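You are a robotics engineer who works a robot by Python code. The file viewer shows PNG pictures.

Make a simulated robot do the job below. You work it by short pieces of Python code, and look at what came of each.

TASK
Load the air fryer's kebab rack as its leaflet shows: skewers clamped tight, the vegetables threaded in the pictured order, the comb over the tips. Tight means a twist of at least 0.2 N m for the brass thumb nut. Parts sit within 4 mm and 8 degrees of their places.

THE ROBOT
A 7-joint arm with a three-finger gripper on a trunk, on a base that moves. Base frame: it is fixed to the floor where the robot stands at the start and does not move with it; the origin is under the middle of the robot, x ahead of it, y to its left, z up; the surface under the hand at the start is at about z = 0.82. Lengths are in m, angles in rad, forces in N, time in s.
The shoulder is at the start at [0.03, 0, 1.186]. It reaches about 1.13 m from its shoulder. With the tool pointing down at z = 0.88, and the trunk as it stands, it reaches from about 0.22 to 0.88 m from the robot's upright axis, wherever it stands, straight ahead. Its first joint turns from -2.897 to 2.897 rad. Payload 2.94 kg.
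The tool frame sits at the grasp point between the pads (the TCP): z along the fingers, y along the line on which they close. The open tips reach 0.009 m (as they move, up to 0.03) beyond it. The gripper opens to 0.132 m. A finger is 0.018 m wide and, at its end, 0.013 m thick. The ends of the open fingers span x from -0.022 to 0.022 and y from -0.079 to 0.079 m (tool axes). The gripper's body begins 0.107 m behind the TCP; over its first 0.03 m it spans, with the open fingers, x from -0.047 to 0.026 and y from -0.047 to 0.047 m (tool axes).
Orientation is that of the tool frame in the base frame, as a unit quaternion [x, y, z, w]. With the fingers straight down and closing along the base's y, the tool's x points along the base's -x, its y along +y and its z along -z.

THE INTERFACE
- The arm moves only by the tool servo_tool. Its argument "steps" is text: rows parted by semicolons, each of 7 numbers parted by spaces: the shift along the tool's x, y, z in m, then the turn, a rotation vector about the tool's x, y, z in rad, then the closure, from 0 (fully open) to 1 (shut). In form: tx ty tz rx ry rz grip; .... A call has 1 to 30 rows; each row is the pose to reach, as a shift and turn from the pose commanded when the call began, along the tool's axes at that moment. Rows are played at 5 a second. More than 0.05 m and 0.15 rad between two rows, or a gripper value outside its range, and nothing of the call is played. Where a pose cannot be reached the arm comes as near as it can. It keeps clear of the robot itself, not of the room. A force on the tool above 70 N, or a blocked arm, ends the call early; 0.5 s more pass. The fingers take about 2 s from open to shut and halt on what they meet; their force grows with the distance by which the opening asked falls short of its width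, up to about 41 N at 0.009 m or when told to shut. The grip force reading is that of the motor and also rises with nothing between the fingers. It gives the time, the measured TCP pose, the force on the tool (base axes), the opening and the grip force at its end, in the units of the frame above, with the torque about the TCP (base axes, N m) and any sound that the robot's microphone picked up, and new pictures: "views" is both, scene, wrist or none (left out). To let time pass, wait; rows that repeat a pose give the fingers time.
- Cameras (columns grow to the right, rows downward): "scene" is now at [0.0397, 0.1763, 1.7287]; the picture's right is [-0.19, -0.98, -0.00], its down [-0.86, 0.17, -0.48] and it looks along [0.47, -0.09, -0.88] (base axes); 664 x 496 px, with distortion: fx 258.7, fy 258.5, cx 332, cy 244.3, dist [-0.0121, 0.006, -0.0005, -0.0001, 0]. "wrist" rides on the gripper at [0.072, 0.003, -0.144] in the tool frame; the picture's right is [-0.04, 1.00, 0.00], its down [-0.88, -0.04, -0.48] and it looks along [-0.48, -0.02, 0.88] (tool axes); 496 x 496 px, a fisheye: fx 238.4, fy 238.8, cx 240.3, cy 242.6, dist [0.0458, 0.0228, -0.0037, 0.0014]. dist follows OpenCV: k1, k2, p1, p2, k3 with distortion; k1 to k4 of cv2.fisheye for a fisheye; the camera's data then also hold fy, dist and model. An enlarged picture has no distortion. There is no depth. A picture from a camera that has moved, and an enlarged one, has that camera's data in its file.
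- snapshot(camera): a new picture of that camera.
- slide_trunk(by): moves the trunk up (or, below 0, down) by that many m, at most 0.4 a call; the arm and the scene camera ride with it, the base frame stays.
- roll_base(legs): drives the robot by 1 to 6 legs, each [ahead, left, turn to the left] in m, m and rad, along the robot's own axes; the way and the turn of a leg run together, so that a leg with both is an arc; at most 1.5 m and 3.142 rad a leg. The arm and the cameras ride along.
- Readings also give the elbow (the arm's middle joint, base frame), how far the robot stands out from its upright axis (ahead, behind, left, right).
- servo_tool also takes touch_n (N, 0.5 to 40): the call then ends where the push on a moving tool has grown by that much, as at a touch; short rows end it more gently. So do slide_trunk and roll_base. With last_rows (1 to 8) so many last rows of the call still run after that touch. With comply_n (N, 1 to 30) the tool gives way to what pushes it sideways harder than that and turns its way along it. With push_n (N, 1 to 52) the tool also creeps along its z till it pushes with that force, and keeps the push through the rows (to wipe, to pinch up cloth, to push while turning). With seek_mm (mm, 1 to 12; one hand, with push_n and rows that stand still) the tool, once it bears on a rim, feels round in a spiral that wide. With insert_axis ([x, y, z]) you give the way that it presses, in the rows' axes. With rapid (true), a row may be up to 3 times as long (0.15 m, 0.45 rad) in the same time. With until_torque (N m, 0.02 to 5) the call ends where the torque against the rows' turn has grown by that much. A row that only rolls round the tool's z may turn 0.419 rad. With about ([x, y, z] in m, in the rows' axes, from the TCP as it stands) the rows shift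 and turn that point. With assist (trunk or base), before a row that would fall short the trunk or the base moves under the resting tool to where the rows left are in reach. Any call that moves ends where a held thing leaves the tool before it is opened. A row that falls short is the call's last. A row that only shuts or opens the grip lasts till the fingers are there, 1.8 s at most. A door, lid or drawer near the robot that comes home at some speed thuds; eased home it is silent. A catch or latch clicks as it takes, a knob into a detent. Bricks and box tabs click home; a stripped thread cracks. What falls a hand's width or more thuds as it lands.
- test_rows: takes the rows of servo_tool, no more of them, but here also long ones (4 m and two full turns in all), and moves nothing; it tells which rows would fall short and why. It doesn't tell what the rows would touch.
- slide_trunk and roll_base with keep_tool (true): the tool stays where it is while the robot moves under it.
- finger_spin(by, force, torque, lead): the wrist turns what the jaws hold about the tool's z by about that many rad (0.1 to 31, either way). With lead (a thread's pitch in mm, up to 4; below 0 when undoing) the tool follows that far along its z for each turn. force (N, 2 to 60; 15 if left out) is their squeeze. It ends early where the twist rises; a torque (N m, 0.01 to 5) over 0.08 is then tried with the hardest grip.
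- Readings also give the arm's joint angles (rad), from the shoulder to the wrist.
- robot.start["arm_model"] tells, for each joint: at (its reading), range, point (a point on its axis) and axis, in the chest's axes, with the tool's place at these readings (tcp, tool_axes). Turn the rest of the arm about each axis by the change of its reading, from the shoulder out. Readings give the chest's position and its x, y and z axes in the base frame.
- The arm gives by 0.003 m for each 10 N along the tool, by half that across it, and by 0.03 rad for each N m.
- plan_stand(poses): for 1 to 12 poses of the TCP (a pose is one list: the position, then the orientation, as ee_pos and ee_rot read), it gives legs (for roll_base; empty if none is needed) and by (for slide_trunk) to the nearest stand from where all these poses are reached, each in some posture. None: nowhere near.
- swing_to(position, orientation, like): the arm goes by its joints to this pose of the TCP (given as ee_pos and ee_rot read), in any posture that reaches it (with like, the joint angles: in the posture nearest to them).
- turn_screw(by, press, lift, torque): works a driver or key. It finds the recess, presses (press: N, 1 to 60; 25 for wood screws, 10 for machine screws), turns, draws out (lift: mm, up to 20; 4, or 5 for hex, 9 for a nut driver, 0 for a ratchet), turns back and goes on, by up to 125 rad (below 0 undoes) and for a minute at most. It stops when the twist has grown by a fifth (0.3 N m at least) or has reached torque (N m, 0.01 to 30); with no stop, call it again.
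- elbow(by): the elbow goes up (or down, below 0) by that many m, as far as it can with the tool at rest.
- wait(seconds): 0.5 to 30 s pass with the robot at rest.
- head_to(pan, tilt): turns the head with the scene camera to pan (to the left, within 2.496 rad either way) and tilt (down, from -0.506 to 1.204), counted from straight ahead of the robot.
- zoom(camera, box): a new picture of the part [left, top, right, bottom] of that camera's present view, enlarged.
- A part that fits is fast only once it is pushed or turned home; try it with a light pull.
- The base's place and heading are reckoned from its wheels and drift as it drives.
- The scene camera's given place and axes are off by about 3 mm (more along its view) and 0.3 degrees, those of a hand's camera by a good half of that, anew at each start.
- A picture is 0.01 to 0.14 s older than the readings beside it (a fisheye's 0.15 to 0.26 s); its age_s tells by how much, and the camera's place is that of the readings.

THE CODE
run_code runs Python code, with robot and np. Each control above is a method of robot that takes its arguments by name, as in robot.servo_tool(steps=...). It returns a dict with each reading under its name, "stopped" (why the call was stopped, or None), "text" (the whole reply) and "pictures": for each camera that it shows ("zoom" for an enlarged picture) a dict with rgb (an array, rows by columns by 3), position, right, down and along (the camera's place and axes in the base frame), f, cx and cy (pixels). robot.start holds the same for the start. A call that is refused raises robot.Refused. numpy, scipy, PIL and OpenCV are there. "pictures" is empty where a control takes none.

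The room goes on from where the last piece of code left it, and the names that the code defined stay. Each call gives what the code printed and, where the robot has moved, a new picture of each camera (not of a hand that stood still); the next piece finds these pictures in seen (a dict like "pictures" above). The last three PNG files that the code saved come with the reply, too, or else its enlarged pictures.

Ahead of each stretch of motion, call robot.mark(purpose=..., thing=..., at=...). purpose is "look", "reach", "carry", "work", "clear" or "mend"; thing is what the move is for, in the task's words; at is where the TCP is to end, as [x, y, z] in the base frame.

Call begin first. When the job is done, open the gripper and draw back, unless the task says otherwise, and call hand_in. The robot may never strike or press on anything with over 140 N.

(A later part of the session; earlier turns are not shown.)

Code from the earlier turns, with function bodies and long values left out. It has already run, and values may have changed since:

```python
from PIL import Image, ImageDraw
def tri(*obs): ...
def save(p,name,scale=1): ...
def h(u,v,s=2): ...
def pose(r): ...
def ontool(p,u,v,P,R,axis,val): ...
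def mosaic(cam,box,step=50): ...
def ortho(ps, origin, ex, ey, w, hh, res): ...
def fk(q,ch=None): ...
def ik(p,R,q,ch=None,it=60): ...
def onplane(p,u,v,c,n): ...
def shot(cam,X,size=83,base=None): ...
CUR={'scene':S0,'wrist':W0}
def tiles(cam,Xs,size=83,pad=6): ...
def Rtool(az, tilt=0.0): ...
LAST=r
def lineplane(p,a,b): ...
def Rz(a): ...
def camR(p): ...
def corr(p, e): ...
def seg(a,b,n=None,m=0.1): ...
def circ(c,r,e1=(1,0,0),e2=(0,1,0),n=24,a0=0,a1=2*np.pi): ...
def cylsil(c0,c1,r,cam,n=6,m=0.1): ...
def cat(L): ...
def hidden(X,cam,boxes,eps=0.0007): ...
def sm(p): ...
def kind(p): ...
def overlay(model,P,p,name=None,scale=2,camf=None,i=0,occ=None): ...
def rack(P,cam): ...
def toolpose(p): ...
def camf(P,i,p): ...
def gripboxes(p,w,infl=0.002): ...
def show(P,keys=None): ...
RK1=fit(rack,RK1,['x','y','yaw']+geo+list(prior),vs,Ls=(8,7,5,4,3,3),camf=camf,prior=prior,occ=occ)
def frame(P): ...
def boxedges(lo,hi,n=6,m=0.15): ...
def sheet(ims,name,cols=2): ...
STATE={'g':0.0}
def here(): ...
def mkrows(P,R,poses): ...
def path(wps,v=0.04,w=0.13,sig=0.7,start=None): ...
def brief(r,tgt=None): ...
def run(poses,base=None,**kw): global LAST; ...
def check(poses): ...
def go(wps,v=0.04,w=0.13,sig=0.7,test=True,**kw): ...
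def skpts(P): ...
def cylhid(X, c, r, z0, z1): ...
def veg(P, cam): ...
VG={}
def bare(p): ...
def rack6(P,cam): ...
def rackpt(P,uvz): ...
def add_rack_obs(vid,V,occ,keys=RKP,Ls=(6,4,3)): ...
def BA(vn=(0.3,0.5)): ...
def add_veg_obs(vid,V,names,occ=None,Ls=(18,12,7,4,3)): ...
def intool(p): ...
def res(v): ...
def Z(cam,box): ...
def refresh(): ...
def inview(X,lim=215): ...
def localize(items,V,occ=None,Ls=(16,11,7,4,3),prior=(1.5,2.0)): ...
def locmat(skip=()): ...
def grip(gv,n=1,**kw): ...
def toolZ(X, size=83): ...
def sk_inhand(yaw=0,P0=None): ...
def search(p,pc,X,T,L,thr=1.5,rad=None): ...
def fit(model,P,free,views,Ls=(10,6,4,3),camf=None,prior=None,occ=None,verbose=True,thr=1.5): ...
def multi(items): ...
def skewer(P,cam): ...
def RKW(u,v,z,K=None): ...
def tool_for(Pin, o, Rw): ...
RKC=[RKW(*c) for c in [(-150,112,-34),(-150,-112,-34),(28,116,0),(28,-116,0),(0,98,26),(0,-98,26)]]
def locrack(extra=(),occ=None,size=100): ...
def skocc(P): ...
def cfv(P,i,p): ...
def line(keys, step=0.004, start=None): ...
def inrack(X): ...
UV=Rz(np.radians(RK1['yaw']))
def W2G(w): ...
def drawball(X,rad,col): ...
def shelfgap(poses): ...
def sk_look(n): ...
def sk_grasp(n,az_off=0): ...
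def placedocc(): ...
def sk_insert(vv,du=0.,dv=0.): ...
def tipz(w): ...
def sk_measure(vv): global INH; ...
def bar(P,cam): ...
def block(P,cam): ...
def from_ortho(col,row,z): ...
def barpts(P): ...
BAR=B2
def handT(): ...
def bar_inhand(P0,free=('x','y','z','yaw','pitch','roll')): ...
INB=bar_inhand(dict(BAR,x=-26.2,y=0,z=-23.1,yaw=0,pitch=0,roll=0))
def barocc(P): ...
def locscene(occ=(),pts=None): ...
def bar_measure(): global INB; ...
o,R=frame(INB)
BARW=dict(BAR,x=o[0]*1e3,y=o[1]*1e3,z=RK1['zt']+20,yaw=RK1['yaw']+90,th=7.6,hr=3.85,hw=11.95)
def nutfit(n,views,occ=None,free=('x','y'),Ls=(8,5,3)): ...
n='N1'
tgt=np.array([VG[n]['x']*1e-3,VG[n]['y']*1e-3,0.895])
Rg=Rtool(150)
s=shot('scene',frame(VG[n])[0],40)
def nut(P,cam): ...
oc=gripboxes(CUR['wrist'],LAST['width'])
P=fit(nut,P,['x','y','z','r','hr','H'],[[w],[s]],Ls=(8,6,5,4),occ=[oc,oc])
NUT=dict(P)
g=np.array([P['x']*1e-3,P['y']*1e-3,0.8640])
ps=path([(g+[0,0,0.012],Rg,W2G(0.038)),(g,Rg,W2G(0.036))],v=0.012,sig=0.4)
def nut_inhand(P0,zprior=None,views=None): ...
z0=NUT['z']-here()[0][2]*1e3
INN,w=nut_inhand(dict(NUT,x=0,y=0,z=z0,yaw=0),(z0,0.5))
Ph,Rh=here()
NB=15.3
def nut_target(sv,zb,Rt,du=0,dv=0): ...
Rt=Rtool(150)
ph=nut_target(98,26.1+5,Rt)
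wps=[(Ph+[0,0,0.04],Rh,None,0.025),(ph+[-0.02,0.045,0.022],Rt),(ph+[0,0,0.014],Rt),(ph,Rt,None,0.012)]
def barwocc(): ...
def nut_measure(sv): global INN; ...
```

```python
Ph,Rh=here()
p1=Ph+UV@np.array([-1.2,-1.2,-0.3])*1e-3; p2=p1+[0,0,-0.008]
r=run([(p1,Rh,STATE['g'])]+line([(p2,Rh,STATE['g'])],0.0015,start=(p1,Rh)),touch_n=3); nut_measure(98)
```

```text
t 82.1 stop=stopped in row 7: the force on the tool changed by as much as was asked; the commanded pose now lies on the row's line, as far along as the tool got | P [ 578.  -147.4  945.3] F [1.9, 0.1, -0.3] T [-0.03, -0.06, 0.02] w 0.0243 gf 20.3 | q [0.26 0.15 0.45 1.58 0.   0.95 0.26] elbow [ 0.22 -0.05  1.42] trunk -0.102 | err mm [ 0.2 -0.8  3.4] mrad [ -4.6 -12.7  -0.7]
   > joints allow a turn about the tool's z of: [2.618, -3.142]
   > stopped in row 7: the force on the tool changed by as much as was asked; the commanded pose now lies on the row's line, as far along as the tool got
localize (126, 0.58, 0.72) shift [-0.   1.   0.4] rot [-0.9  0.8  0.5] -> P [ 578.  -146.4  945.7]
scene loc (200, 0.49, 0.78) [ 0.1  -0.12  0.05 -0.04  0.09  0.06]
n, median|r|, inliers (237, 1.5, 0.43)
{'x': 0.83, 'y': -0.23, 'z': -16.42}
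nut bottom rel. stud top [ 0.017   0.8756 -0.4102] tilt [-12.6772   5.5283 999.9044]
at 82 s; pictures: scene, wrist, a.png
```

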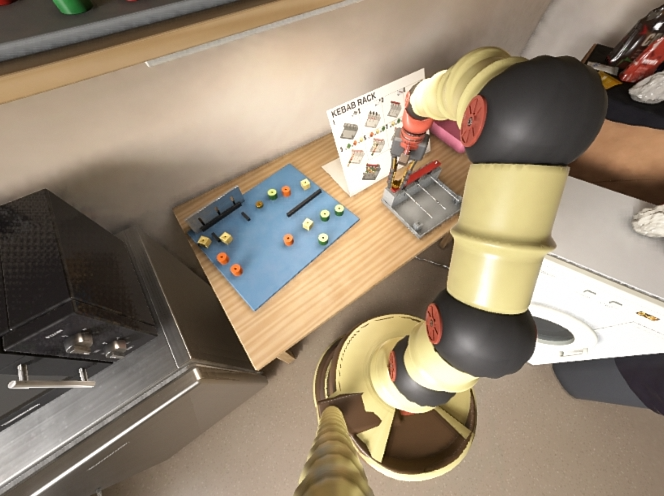

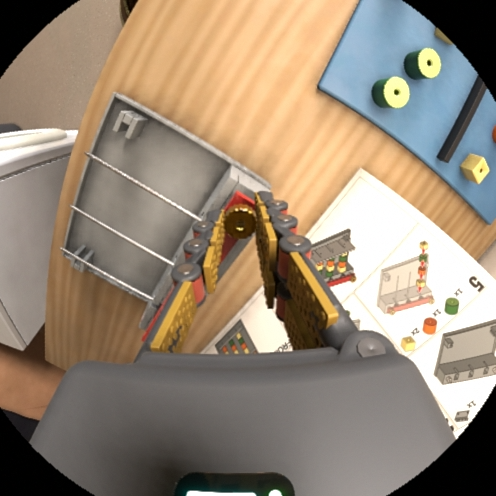

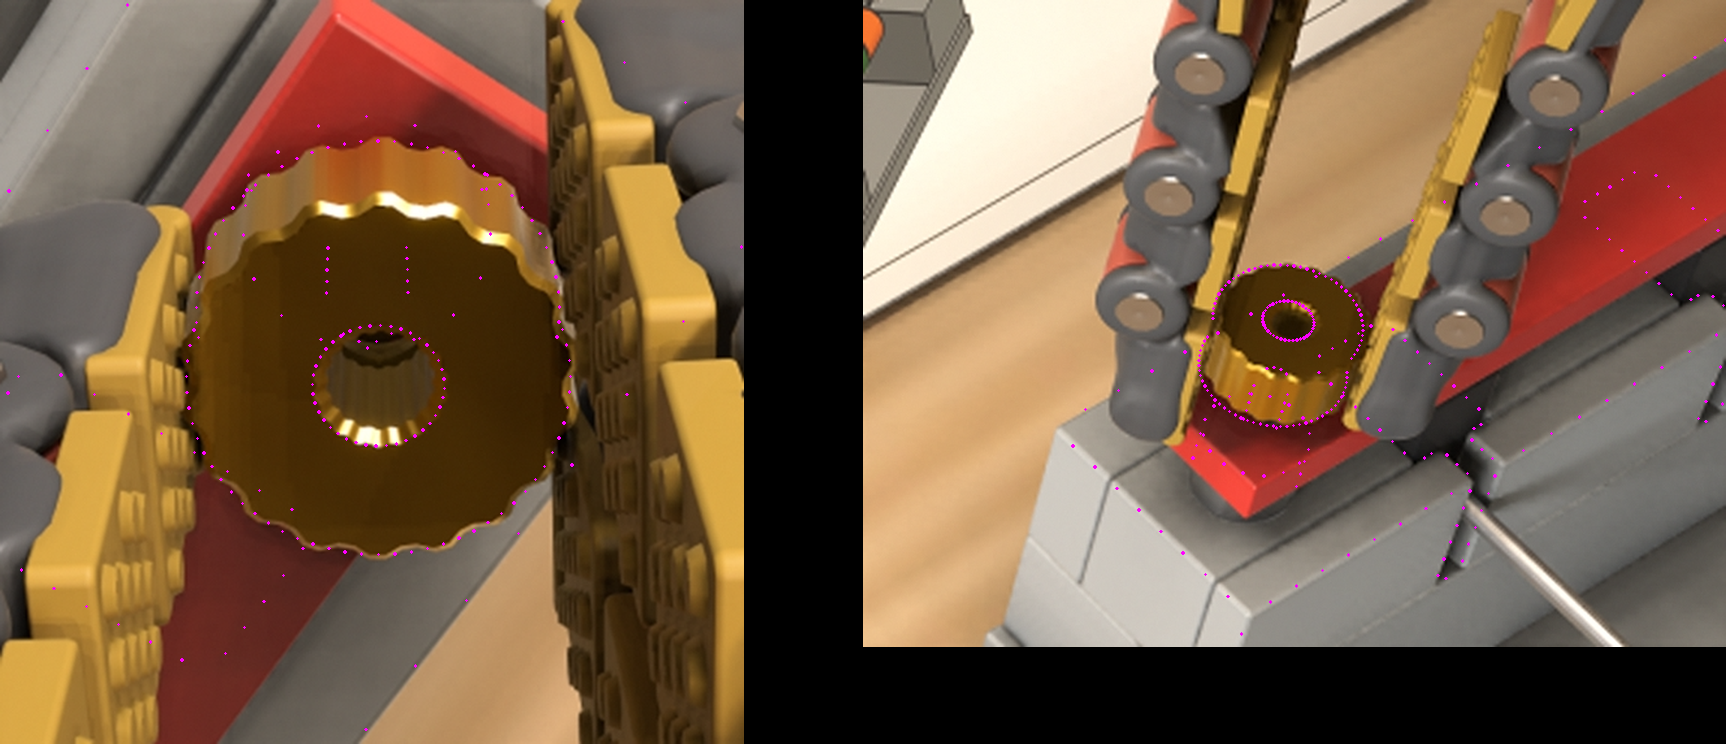

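```python
Ph,Rh=here(); robot.mark(purpose='work',thing='brass thumb nut',at=list(Ph-[0,0,0.004]))
p=Ph+np.array([1.2,0,0])*1e-3; Rv=Rtool(np.degrees(np.arctan2(Rh[1,0],Rh[0,0])))
ps=[(p,Rh,STATE['g'])]+[(p,Rh@Rz(a),STATE['g']) for a in (0.15,0.45,0.8,1.15,1.5,1.85,2.15,2.35)]
r=run(ps,push_n=3,until_torque=0.15)
w=toolZ([0,0,0.02],70); s=shot('scene',RKW(0,98,30),28); sheet([Image.fromarray(w['rgb']),Image.fromarray(s['rgb'])],'a.png')
```

```text
t 84.4 stop=None | P [ 578.  -146.8  943. ] F [-2.1, 1.4, 2.3] T [-0.01, 0.03, -0.01] w 0.0242 gf 19.3 | q [0.26 0.16 0.45 1.57 0.   0.96 2.6 ] elbow [ 0.22 -0.05  1.42] trunk -0.102 | err mm [-1.2 -0.4 -2.7] mrad [ 9.3 14.4  8.3]
   > joints allow a turn about the tool's z of: [0.349, -5.585]
at 84 s; pictures: scene, wrist, a.png
```

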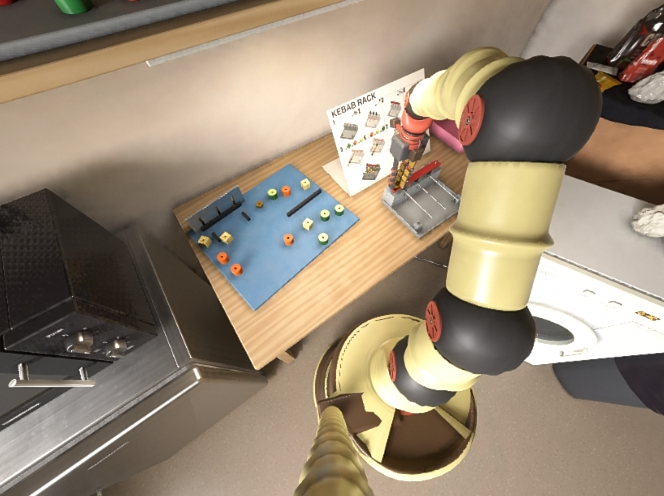

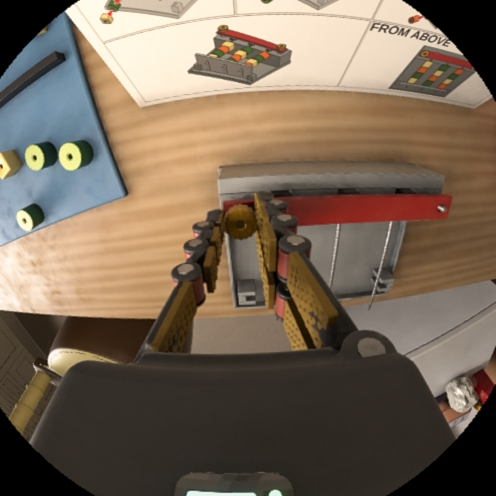

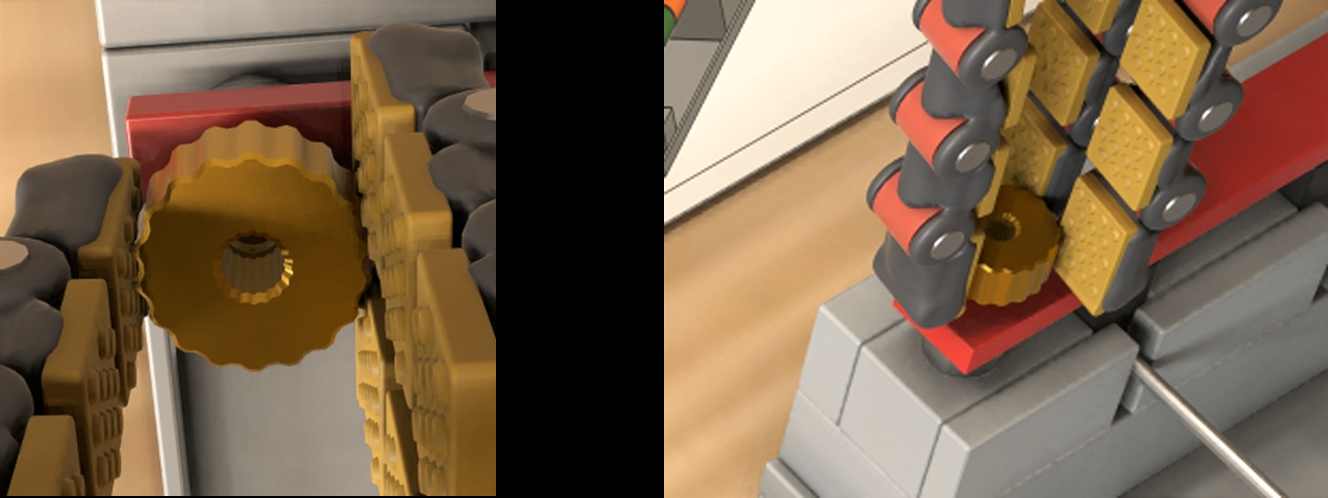

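```python
def spin(**kw):
    global LAST
    r=robot.finger_spin(**kw); LAST=r; STATE['g']=W2G(r['width']); refresh(); brief(r); return r
r=spin(by=25,lead=1.0,torque=0.3,force=15)
w=toolZ([0,0,0.02],70); s=shot('scene',RKW(0,98,30),28); sheet([Image.fromarray(w['rgb']),Image.fromarray(s['rgb'])],'a.png')
```

```text
t 152.4 stop=None | P [ 580.1 -145.8  939.7] F [0.3, 0.1, 0.2] T [-0.03, -0.02, -0.02] w 0.0363 gf 0.0 | q [0.26 0.15 0.48 1.56 0.   0.95 2.62] elbow [ 0.22 -0.05  1.41] trunk -0.102
   > mean force: [-0.14, 0.11, -0.63]
   > fingers rolled: 18.85
   > strokes: 7
at 152 s; pictures: scene, wrist, a.png
```

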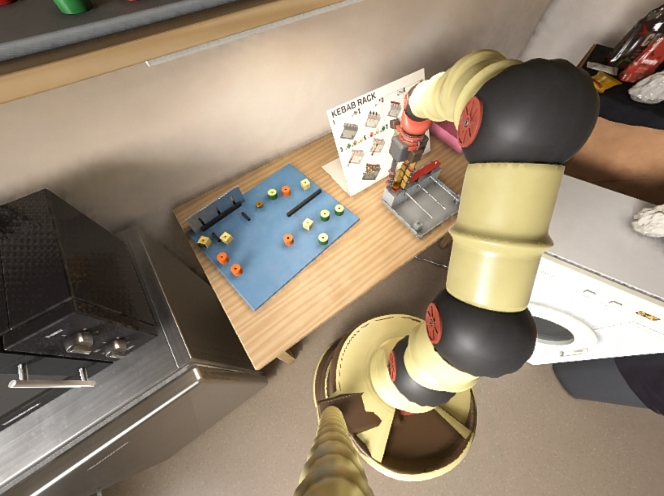

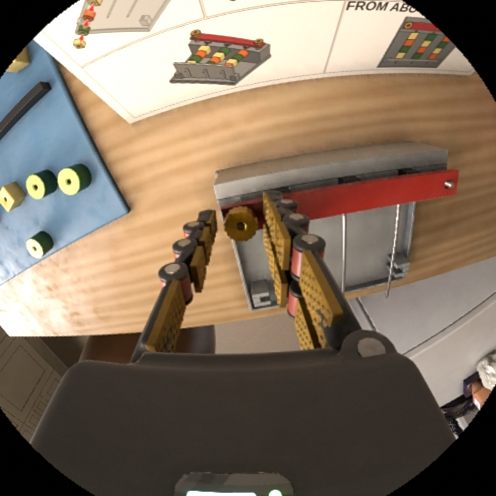

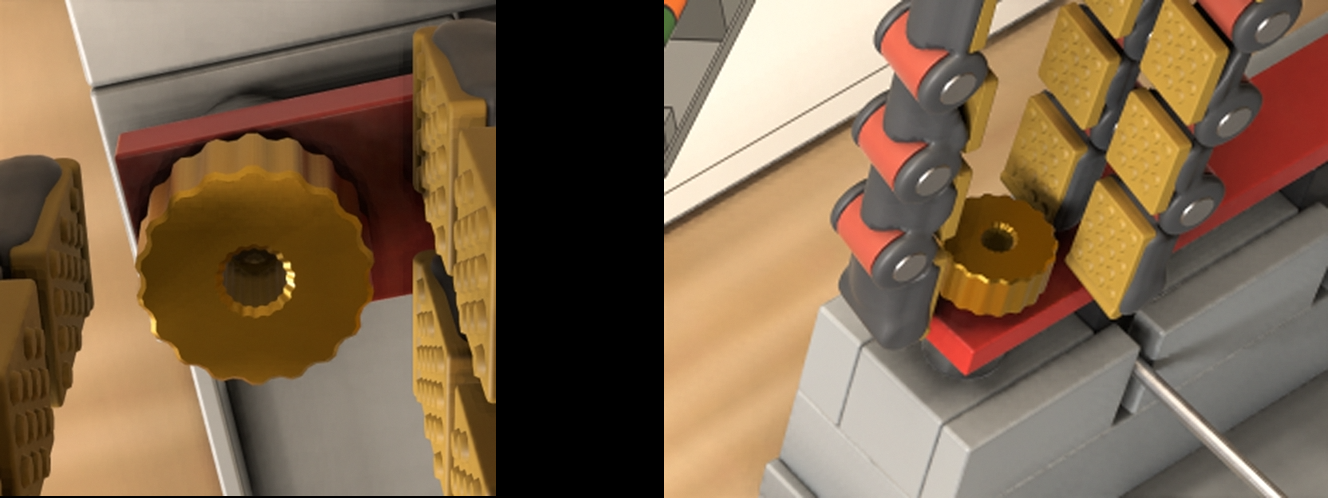

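```python
print(r['text'])
def nut_height(sv):
    V=tiles('wrist',RKC,100); P=dict(NUT,x=RKW(0,sv,0)[0]*1e3,y=RKW(0,sv,0)[1]*1e3,z=RK1['zt']+36.5); o,R=frame(P); no=[(o,R,(-.014,-.014,-.016),(.014,.014,.003))]
    V=localize([(rack6,RK1)],V,occ=no+placedocc()+barwocc(),Ls=(12,9,6,4,3)); Vs,ds=locscene(no+placedocc()+barwocc())
    w=shot('wrist',o,60); s=corr(shot('scene',o,25),ds); oc=gripboxes(CUR['wrist'],LAST['width'],0.0)
    P=fit(nut,P,['x','y','z'],[[w],[s]],Ls=(14,10,7,5,4),occ=[oc,oc]); print('nut top in rack',inrack(frame(P)[0]),'tool',inrack(here()[0]))
    sheet([overlay(nut,P,w,scale=1.5),overlay(nut,P,s,scale=1.3)],'a.png')
nut_height(98)
```

```text
time_s: 152.4
ee_pos: [0.5764, -0.1461, 0.9412]
ee_rot: [0.992, 0.127, 0.001, -0.001]
force: [0.3, 0.1, 0.2]
mean force: [-0.14, 0.11, -0.63]
ft_torque: [-0.03, -0.02, -0.02]
width: 0.0363
grasp_force: 0.0
joint angles: [0.264, 0.152, 0.475, 1.555, 0.003, 0.953, 2.623]
elbow: [0.2205, -0.0542, 1.4126]
trunk travel left (down, up): [-0.102, 0.438]
robot x, y, heading: [0.0011, -0.0004, 0.006]
stands out: [0.672, 0.27, 0.274, 0.27]
chest position: [0.0041, -0.0003, 1.0367]
chest axes: [[1.0, 0.0, -0.0043], [0.0, 1.0, 0.0001], [0.0043, -0.0001, 1.0]]
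head pan, tilt: [-0.194, 1.065]
fingers rolled: 18.85
strokes: 7
localize (143, 0.37, 0.8) shift [-0.6 -0.5  1.4] rot [-2.   2.1 -3.3] -> P [ 579.5 -146.3  941.1]
scene loc (190, 0.48, 0.8) [ 0.03 -0.49  0.34  0.03  0.22  0.58]
n, median|r|, inliers (210, 1.11, 0.53)
nut top in rack [ 0.0801 97.6524 35.9505] tool [ 1.4685 97.8889 52.7976]
at 152 s; pictures: a.png
```

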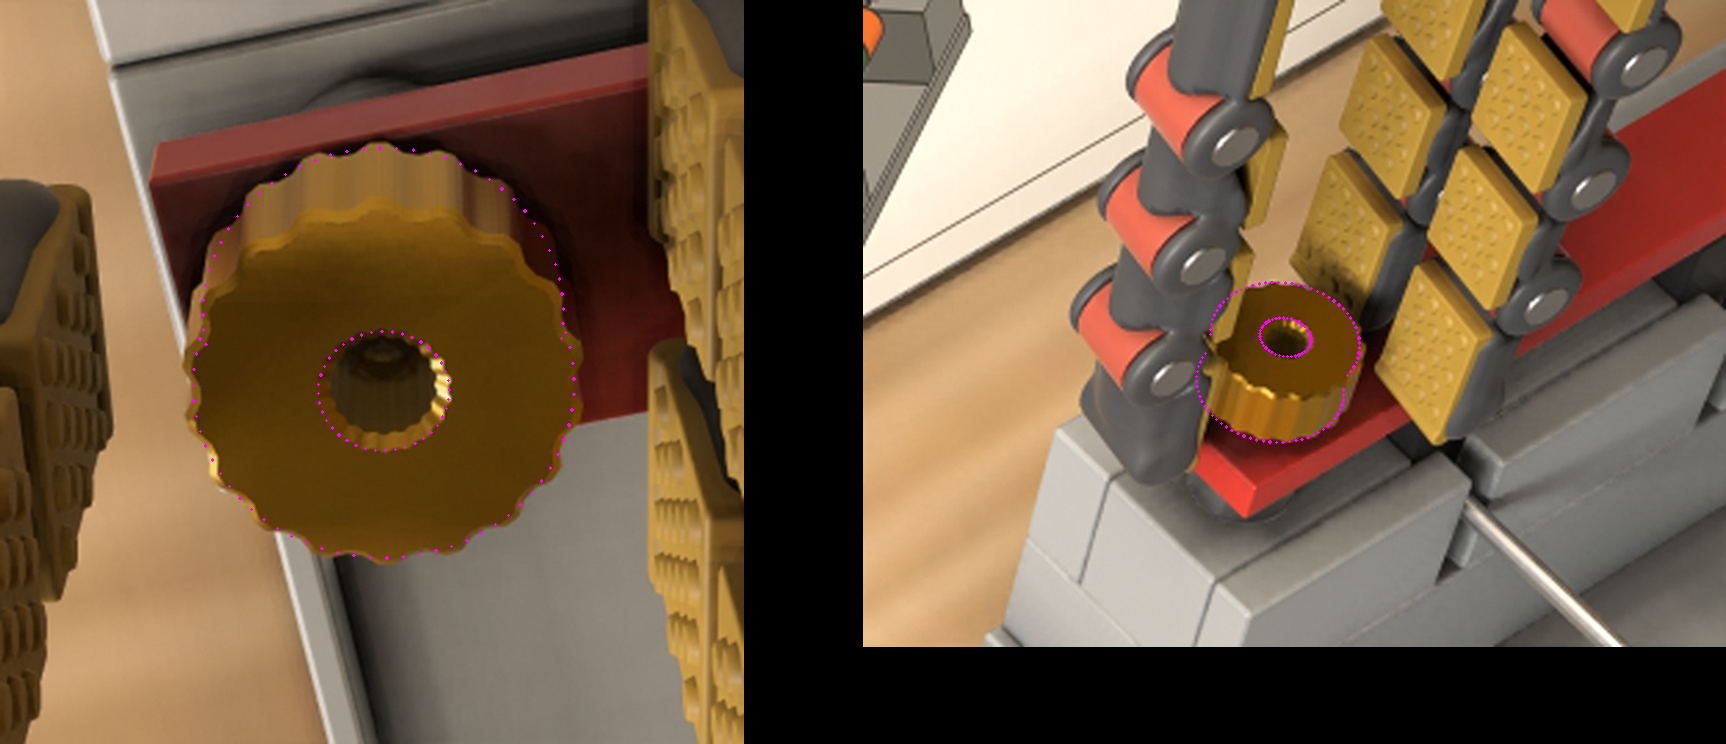

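```python
r=spin(by=12,lead=1.0,torque=0.3,force=15); nut_height(98)
```

```text
t 183.1 stop=the twist at the wrist rose to the torque asked for | P [ 577.3 -145.9  939. ] F [0.0, -0.2, 0.6] T [0.02, 0.0, -0.01] w 0.0363 gf 0.0 | q [0.27 0.15 0.48 1.55 0.01 0.96 0.  ] elbow [ 0.22 -0.05  1.42] trunk -0.102
   > mean force: [0.04, -0.18, 0.26]
   > fingers rolled: 4.503
   > strokes: 4
   > stopped: the twist at the wrist rose to the torque asked for
localize (168, 0.79, 0.61) shift [ 0.1 -0.8  1.6] rot [-1.3 -2.3 -2.2] -> P [ 577.3 -146.7  940.7]
scene loc (189, 0.52, 0.76) [-0.09 -0.38  0.    0.01  0.22  0.58]
n, median|r|, inliers (239, 1.24, 0.48)
nut top in rack [-0.4737 98.5092 36.3606] tool [-0.6431 98.3835 52.3846]
at 183 s; pictures: scene, wrist, a.png
```

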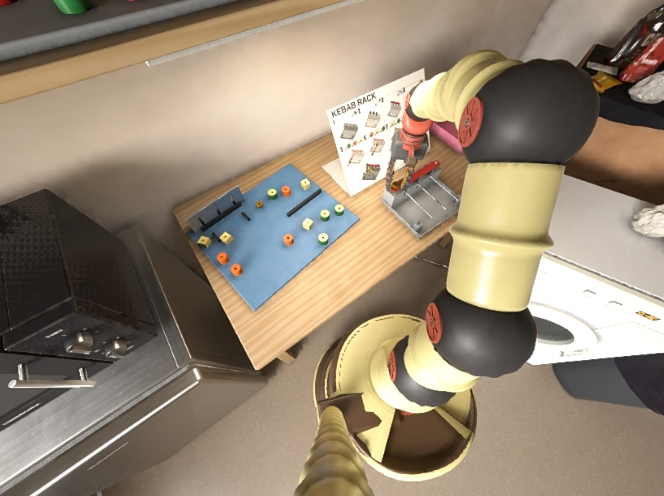

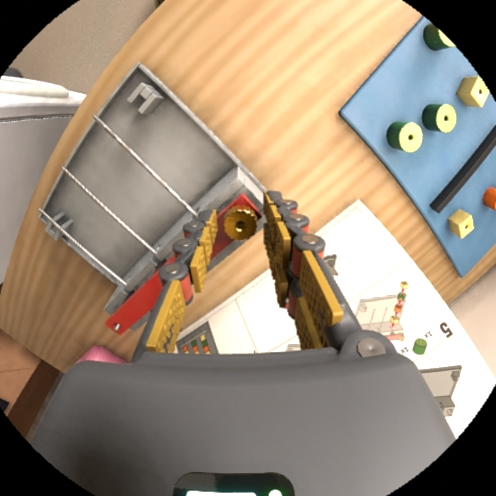

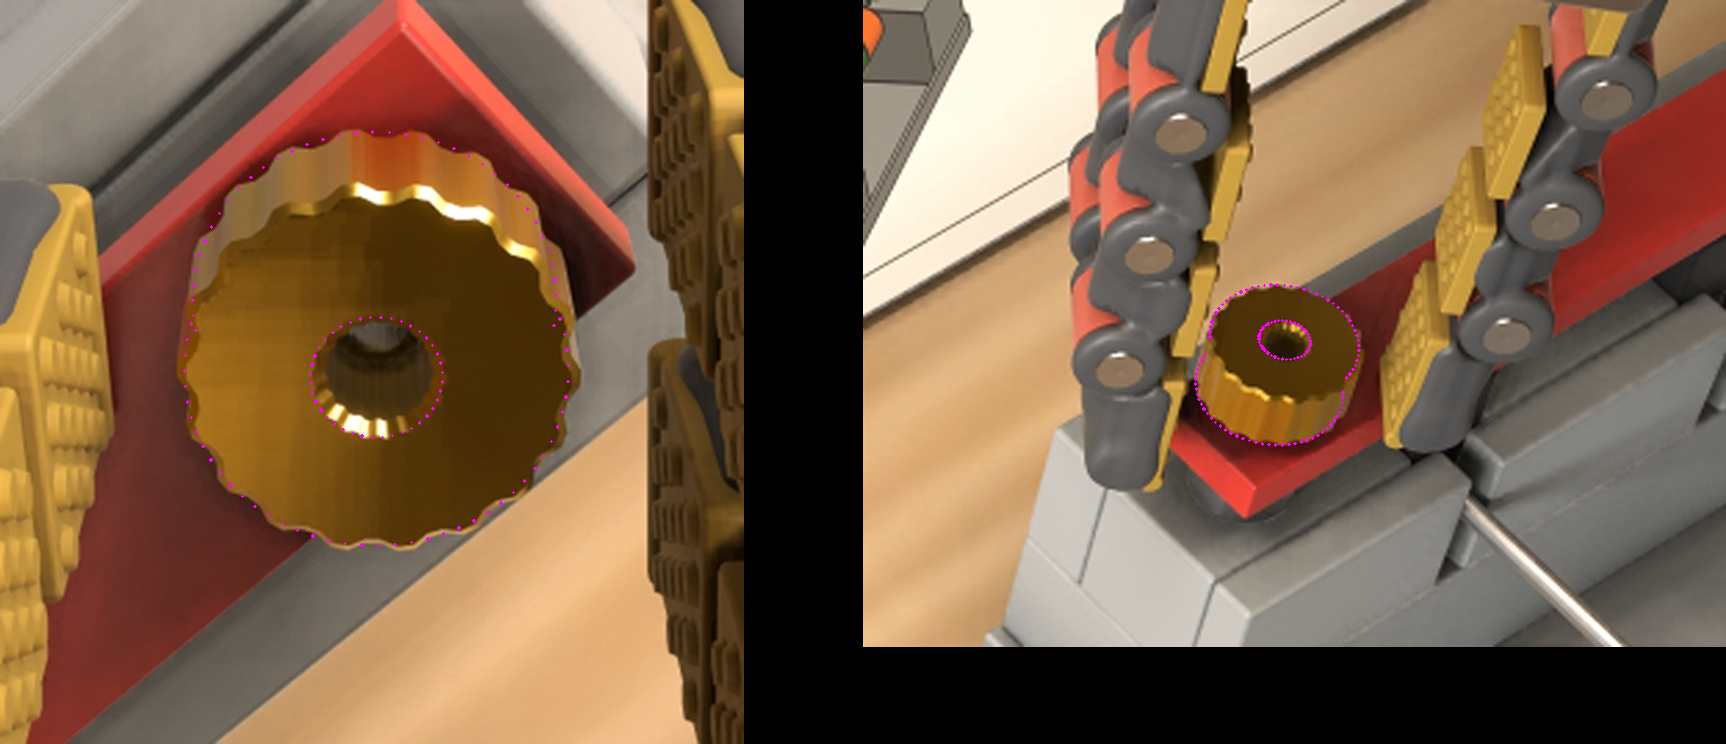

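```python
Ph,Rh=here(); n='N2'
NUTS=[98]
def barwocc():
    o,R=frame(BARW); return [(o,R,(-.113,-.013,-.02),(.113,.013,.0005))]+[(RKW(0,v,0),R,(-.013,-.013,.02),(.013,.013,.037)) for v in NUTS]
s=shot('scene',frame(VG[n])[0],40); P=fit(nut,dict(NUT,x=VG[n]['x']-1.3,y=VG[n]['y']),['x','y'],[[s]],Ls=(8,5,4)); show(P,['x','y']); N2=P
tgt=np.array([P['x']*1e-3,P['y']*1e-3,0.897]); Rg=Rtool(160)
robot.mark(purpose='reach',thing='brass thumb nut',at=[tgt[0],tgt[1],0.864])
wps=[(Ph+[0,0,0.028],Rh,None,0.025),([0.585,0.05,0.955],Rg,W2G(0.038)),(tgt+[-0.012,-0.04,0.022],Rg),(tgt,Rg,None,0.025)]
print(shelfgap(path(wps,sig=0.6))); r=go(wps,sig=0.6)
V=locmat()
w=shot('wrist',frame(N2)[0],60); s=shot('scene',frame(N2)[0],40); oc=gripboxes(CUR['wrist'],LAST['width'])
N2=fit(nut,N2,['x','y'],[[w]],Ls=(14,9,6,4),occ=[oc]); show(N2,['x','y'])
sheet([overlay(nut,N2,w,scale=1.5),overlay(nut,N2,s,scale=1.2)],'a.png')
```

```text
n, median|r|, inliers (124, 0.51, 0.74)
{'x': 646.16, 'y': 320.16}
(0.038, array([-0.48,  0.53,  0.38,  1.18, -0.  ,  1.05,  0.83]))
16 rows: every row is in reach
t 187.3 stop=None | P [645.7 322.4 894.4] F [0.6, -0.5, 0.4] T [0.0, -0.02, 0.0] w 0.0375 gf 0.1 | q [-0.48  0.5   0.39  1.2   0.    1.03  0.83] elbow [0.3  0.14 1.34] trunk -0.102 | err mm [-0.4  2.2 -2.6] mrad [-0.2 -2.4  2.1]
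   > joints allow a turn about the tool's z of: [2.094, -3.84]
localize (273, 0.73, 0.67) shift [ 0.  -0.4  1.4] rot [ 2.9  0.  -1.2] -> P [645.8 322.  895.8]
n, median|r|, inliers (111, 1.04, 0.54)
{'x': 646.5, 'y': 320.17}
at 187 s; pictures: scene, wrist, a.png
```

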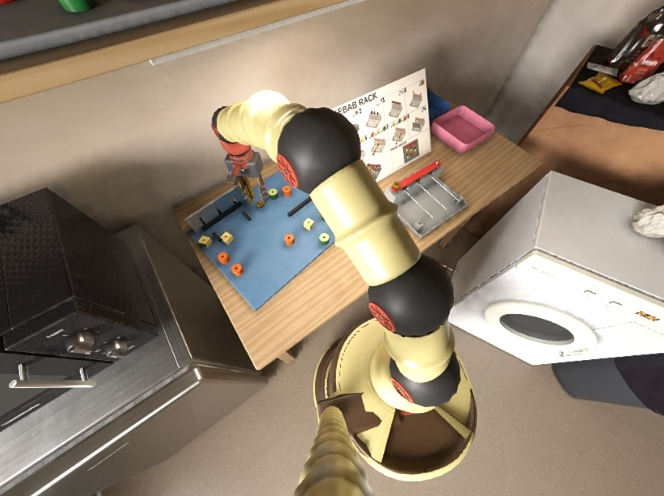

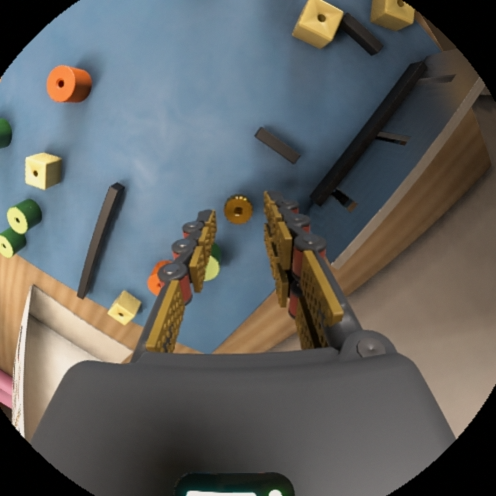

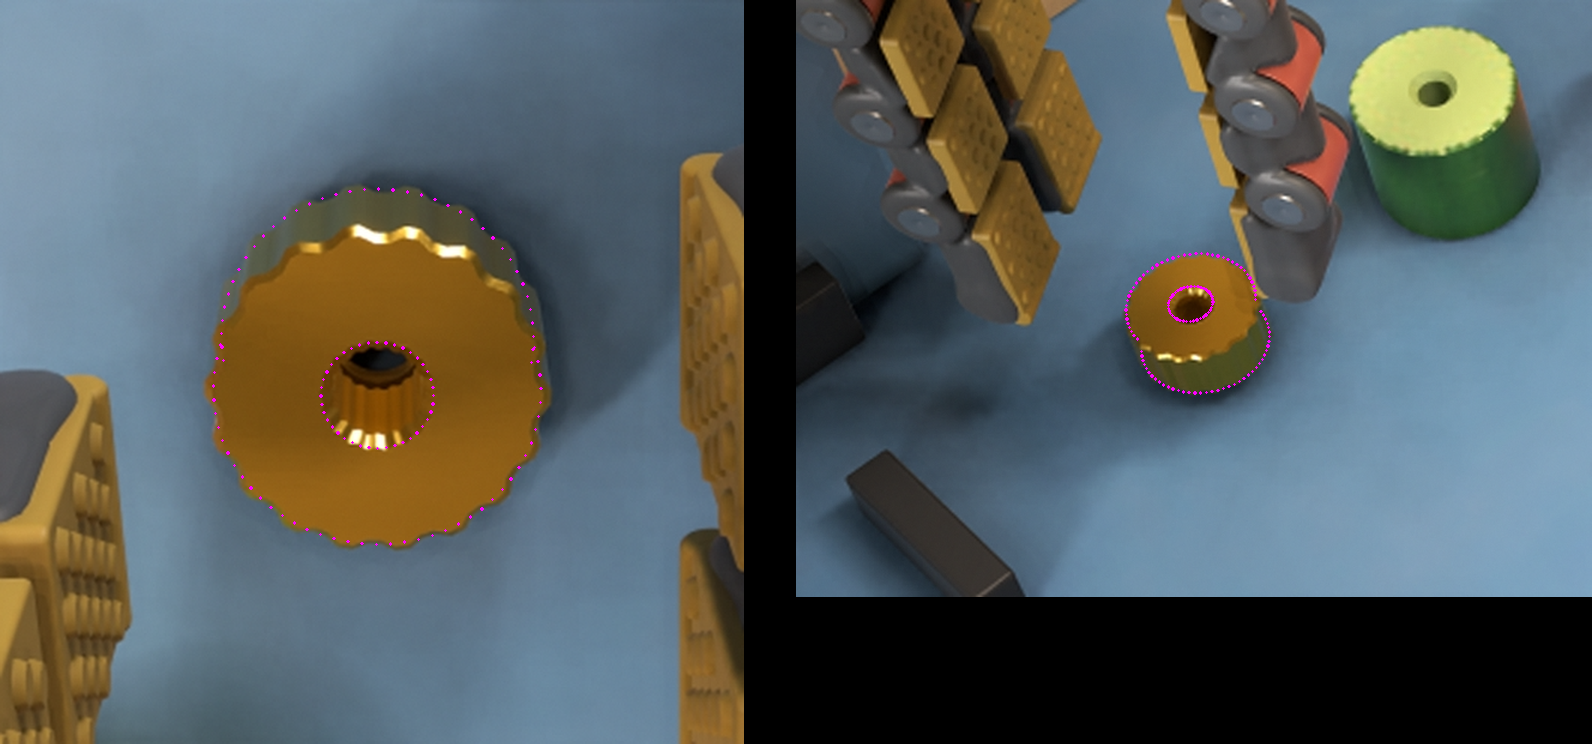

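```python
g=np.array([N2['x']*1e-3,N2['y']*1e-3,0.8645])
ps=path([(g+[0,0,0.012],Rg,W2G(0.036)),(g,Rg,W2G(0.035))],v=0.012,sig=0.4); r=run(ps+[(g,Rg,W2G(0.018))])
V=locmat(); z0=NUT['z']-here()[0][2]*1e3
INN,w=nut_inhand(dict(NUT,x=0,y=0,z=z0,yaw=0),(z0,0.5)); overlay(nut,INN,w,'a.png',scale=1.5)
```

```text
t 189.8 stop=None | P [646.6 318.7 864. ] F [0.2, 0.7, 0.3] T [0.0, 0.03, 0.0] w 0.0244 gf 23.6 | q [-0.48  0.53  0.41  1.2  -0.    1.    0.83] elbow [0.31 0.15 1.33] trunk -0.102 | err mm [ 0.1 -1.4 -0.5] mrad [-6.7  6.5  0.8]
   > joints allow a turn about the tool's z of: [2.094, -3.84]
localize (126, 0.62, 0.78) shift [ 1.5 -0.3  1. ] rot [-0.6 -1.1 -3.8] -> P [648.2 318.4 865. ]
n, median|r|, inliers (80, 1.91, 0.38)
{'x': 0.81, 'y': -0.28, 'z': -18.47}
at 190 s; pictures: scene, wrist, a.png
```

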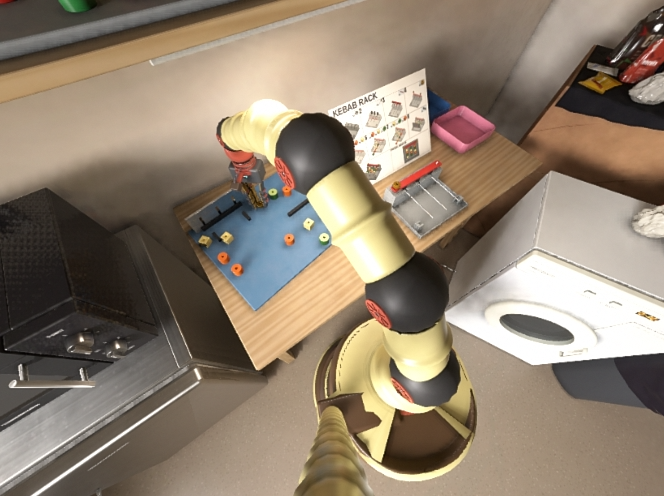

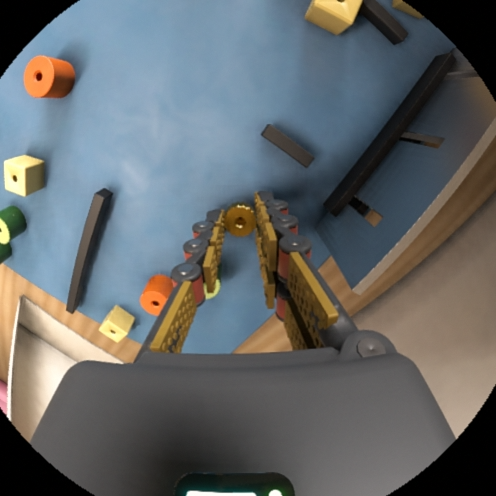

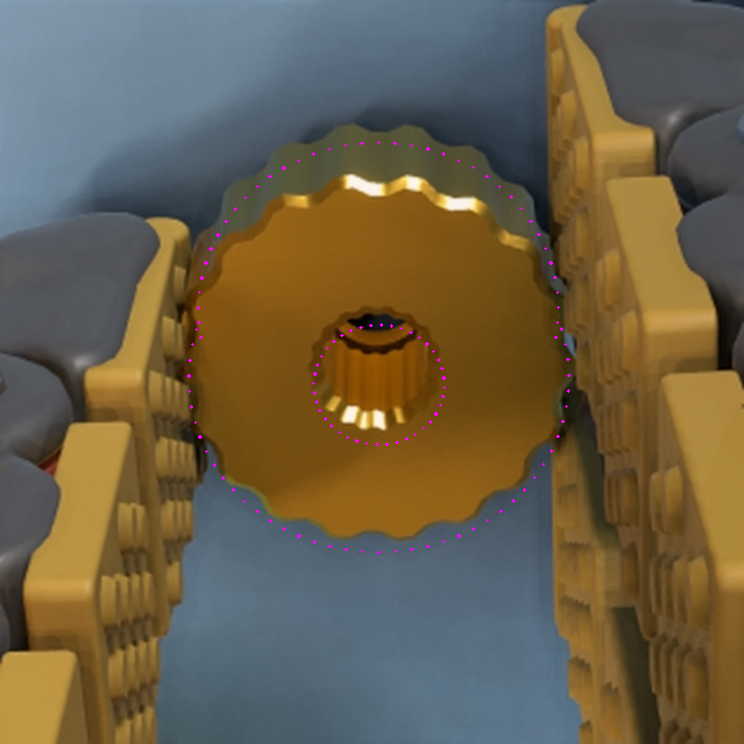

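```python
INN,w=nut_inhand(dict(NUT,x=2.0,y=0,z=z0,yaw=0),(z0,0.5))
Ph,Rh=here(); Rt=Rtool(150); ph=nut_target(-98,26.1+6.5,Rt)
robot.mark(purpose='carry',thing='brass thumb nut',at=list(ph-[0,0,0.008]))
wps=[(Ph+[0,0,0.042],Rh,None,0.025),([0.575,0.05,0.965],Rtool(155)),(ph+[-0.025,0.05,0.028],Rt),(ph+[0,0,0.016],Rt),(ph,Rt,None,0.012)]
r=go(wps,sig=0.6); nut_measure(-98)
```

```text
n, median|r|, inliers (122, 0.91, 0.63)
{'x': 2.14, 'y': -0.1, 'z': -18.21}
22 rows: every row is in reach
t 195.4 stop=None | P [ 659.4 -327.1  949.9] F [0.1, -0.2, -0.7] T [0.01, 0.02, 0.03] w 0.0244 gf 23.1 | q [0.49 0.52 0.33 1.12 0.01 1.17 0.03] elbow [ 0.3  -0.14  1.35] trunk -0.102 | err mm [ 0.4  0.2 -4.5] mrad [ 8.8 -3.8 -0.7]
   > joints allow a turn about the tool's z of: [2.967, -2.967]
localize (156, 0.7, 0.77) shift [ 0.  -2.6  2.4] rot [-0.  -0.4 -3.1] -> P [ 659.4 -329.7  952.3]
scene loc (192, 0.54, 0.86) [-0.27 -0.67 -0.34 -0.06  0.28  0.46]
n, median|r|, inliers (221, 1.38, 0.43)
{'x': 1.39, 'y': -0.09, 'z': -19.73}
nut bottom rel. stud top [ 0.067  -2.7793  2.8854] tilt [ -4.1412  -8.7356 999.9533]
at 195 s; pictures: scene, wrist, a.png
```

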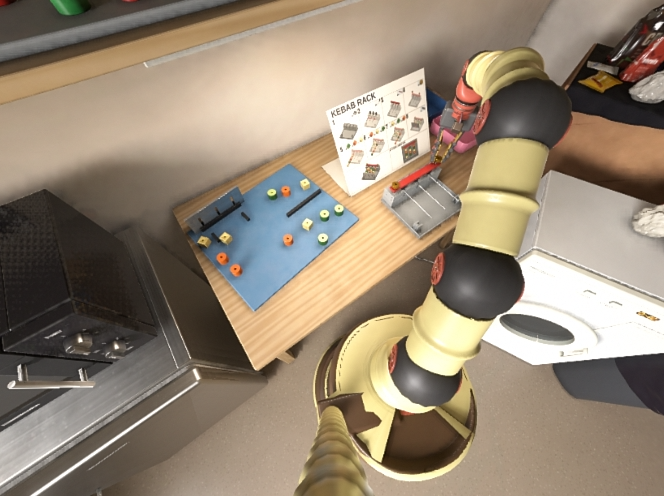

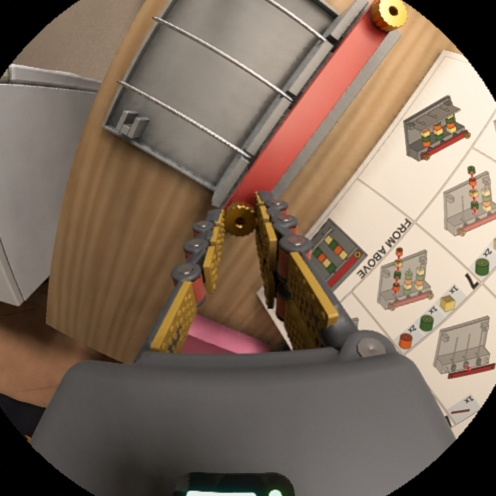

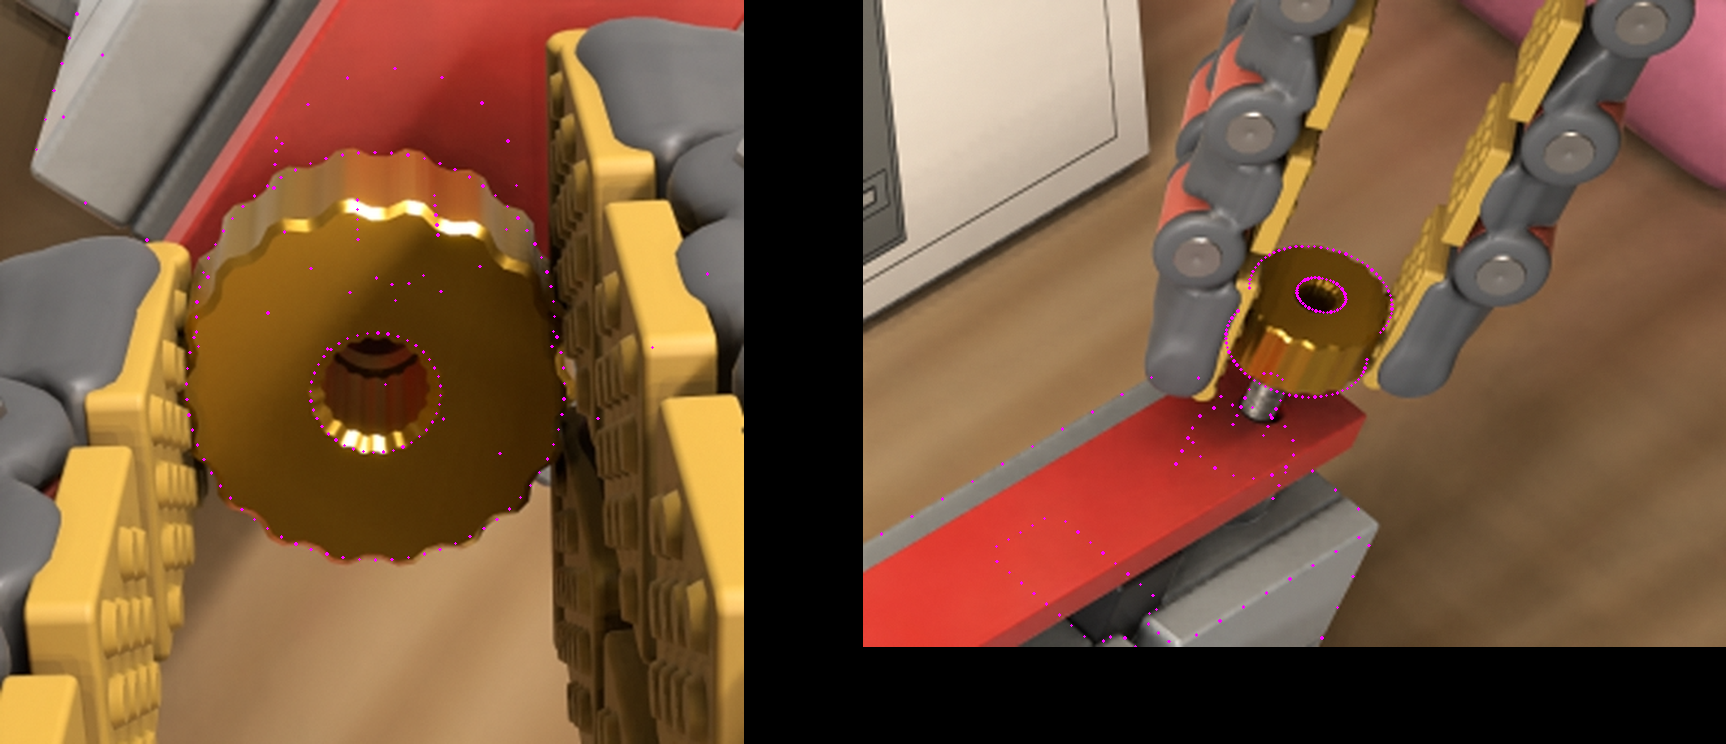

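```python
Ph,Rh=here()
p1=Ph+UV@np.array([0.0,2.7,-0.5])*1e-3; p2=p1+[0,0,-0.009]
r=run([((Ph+p1)/2,Rh,STATE['g']),(p1,Rh,STATE['g'])]+line([(p2,Rh,STATE['g'])],0.0015,start=(p1,Rh)),touch_n=3); nut_measure(-98)
```

```text
t 197.1 stop=stopped in row 6: the force on the tool changed by as much as was asked; the commanded pose now lies on the row's line, as far along as the tool got | P [ 657.3 -326.1  945.6] F [-1.1, -0.7, 0.3] T [0.04, 0.0, -0.04] w 0.0244 gf 22.7 | q [0.48 0.52 0.33 1.13 0.01 1.16 0.04] elbow [ 0.3  -0.14  1.35] trunk -0.102 | err mm [-1.   1.1  2.8] mrad [1.8 2.7 2.8]
   > joints allow a turn about the tool's z of: [2.967, -2.967]
   > stopped in row 6: the force on the tool changed by as much as was asked; the commanded pose now lies on the row's line, as far along as the tool got
localize (155, 0.73, 0.69) shift [ 0.1 -0.2  2.3] rot [-0.4  0.2 -5. ] -> P [ 657.5 -326.4  947.9]
scene loc (190, 0.6, 0.77) [-0.42 -0.66 -0.36 -0.08  0.45  1.11]
n, median|r|, inliers (221, 1.13, 0.52)
{'x': 0.59, 'y': -0.21, 'z': -19.52}
nut bottom rel. stud top [ 0.1588  0.5454 -1.2765] tilt [ -1.3101 -10.1159 999.948 ]
at 197 s; pictures: scene, wrist, a.png
```

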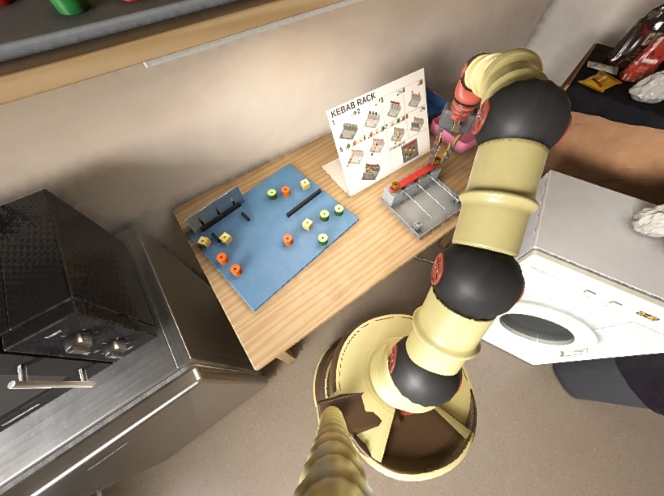

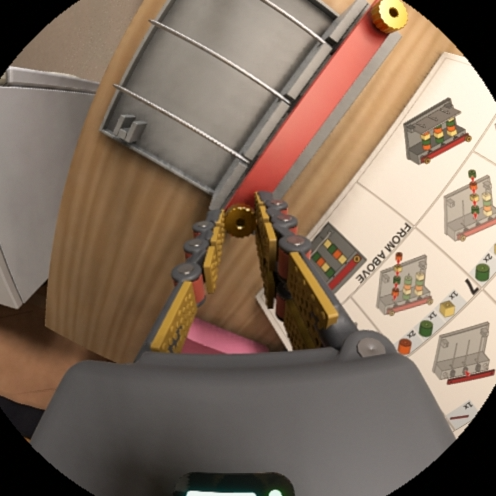

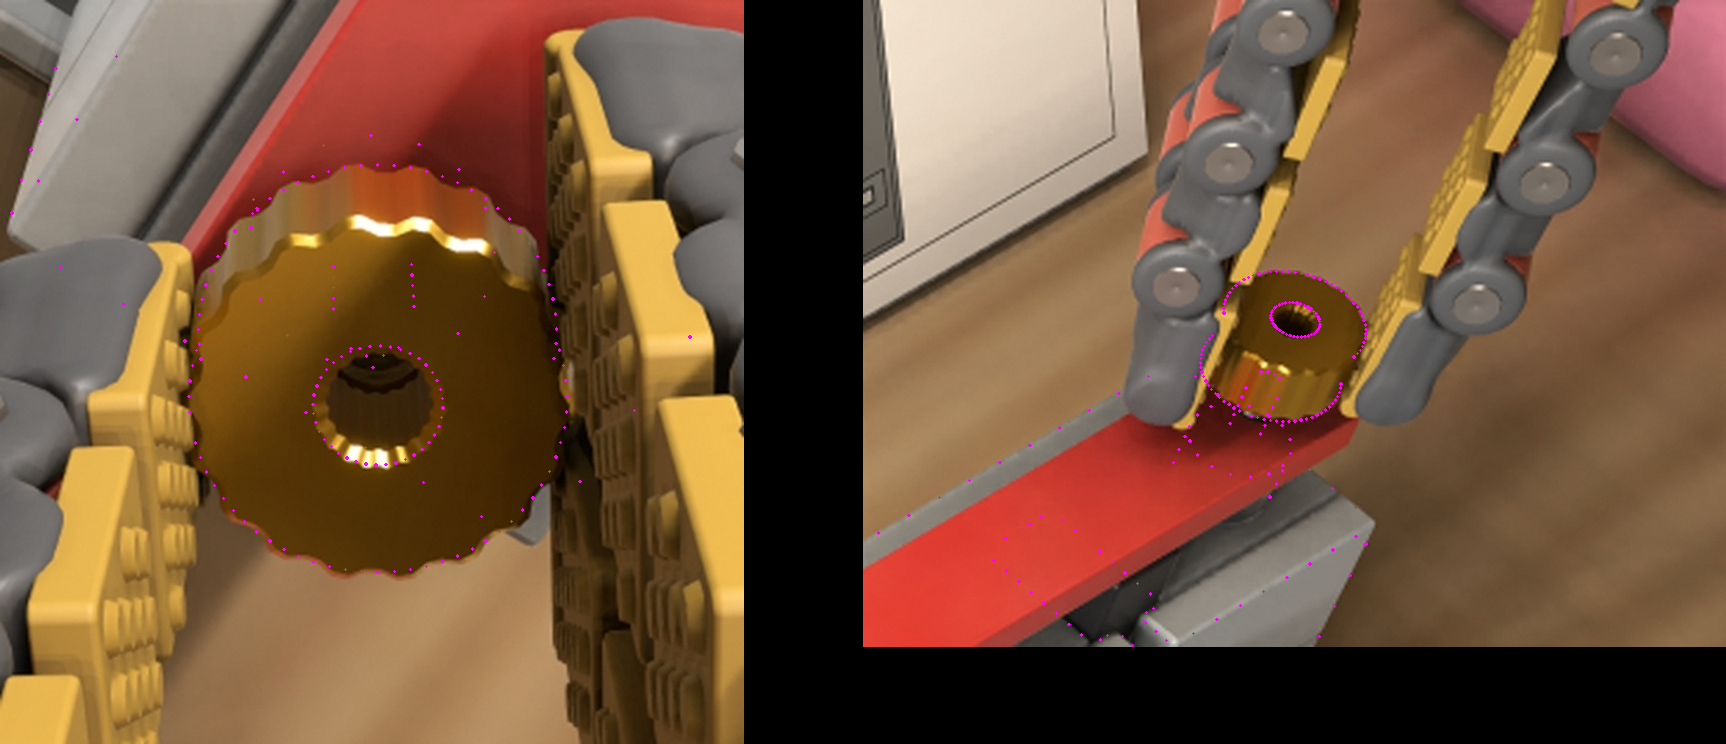

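```python
Ph,Rh=here(); robot.mark(purpose='work',thing='brass thumb nut',at=list(Ph-[0,0,0.005]))
ps=[(Ph,Rh,STATE['g'])]+[(Ph,Rh@Rz(a),STATE['g']) for a in (0.15,0.45,0.8,1.15,1.5,1.85,2.2,2.45,2.6)]
r=run(ps,push_n=3,until_torque=0.15)
w=toolZ([0,0,0.02],70); s=shot('scene',RKW(0,-98,30),28); sheet([Image.fromarray(w['rgb']),Image.fromarray(s['rgb'])],'b.png')
nut_height(-98)
```

```text
t 199.8 stop=None | P [ 657.9 -323.9  945.7] F [-4.6, -0.7, 3.7] T [0.0, 0.12, 0.0] w 0.0240 gf 22.4 | q [0.48 0.52 0.33 1.13 0.01 1.16 2.64] elbow [ 0.3  -0.14  1.35] trunk -0.102 | err mm [ 0.4  2.4 -2.2] mrad [-0.7  1.8  5.7]
   > joints allow a turn about the tool's z of: [0.349, -5.585]
localize (51, 0.48, 0.98) shift [-0.5  1.2  6.5] rot [2.4 2.5 4.5] -> P [ 657.4 -322.8  952.2]
scene loc (188, 0.58, 0.78) [-0.41 -0.73 -0.27 -0.07  0.42  1.12]
n, median|r|, inliers (117, 1.4, 0.4)
nut top in rack [  1.5075 -98.469   38.4433] tool [  1.5329 -95.0275  63.9247]
at 200 s; pictures: scene, wrist, b.png, a.png
```

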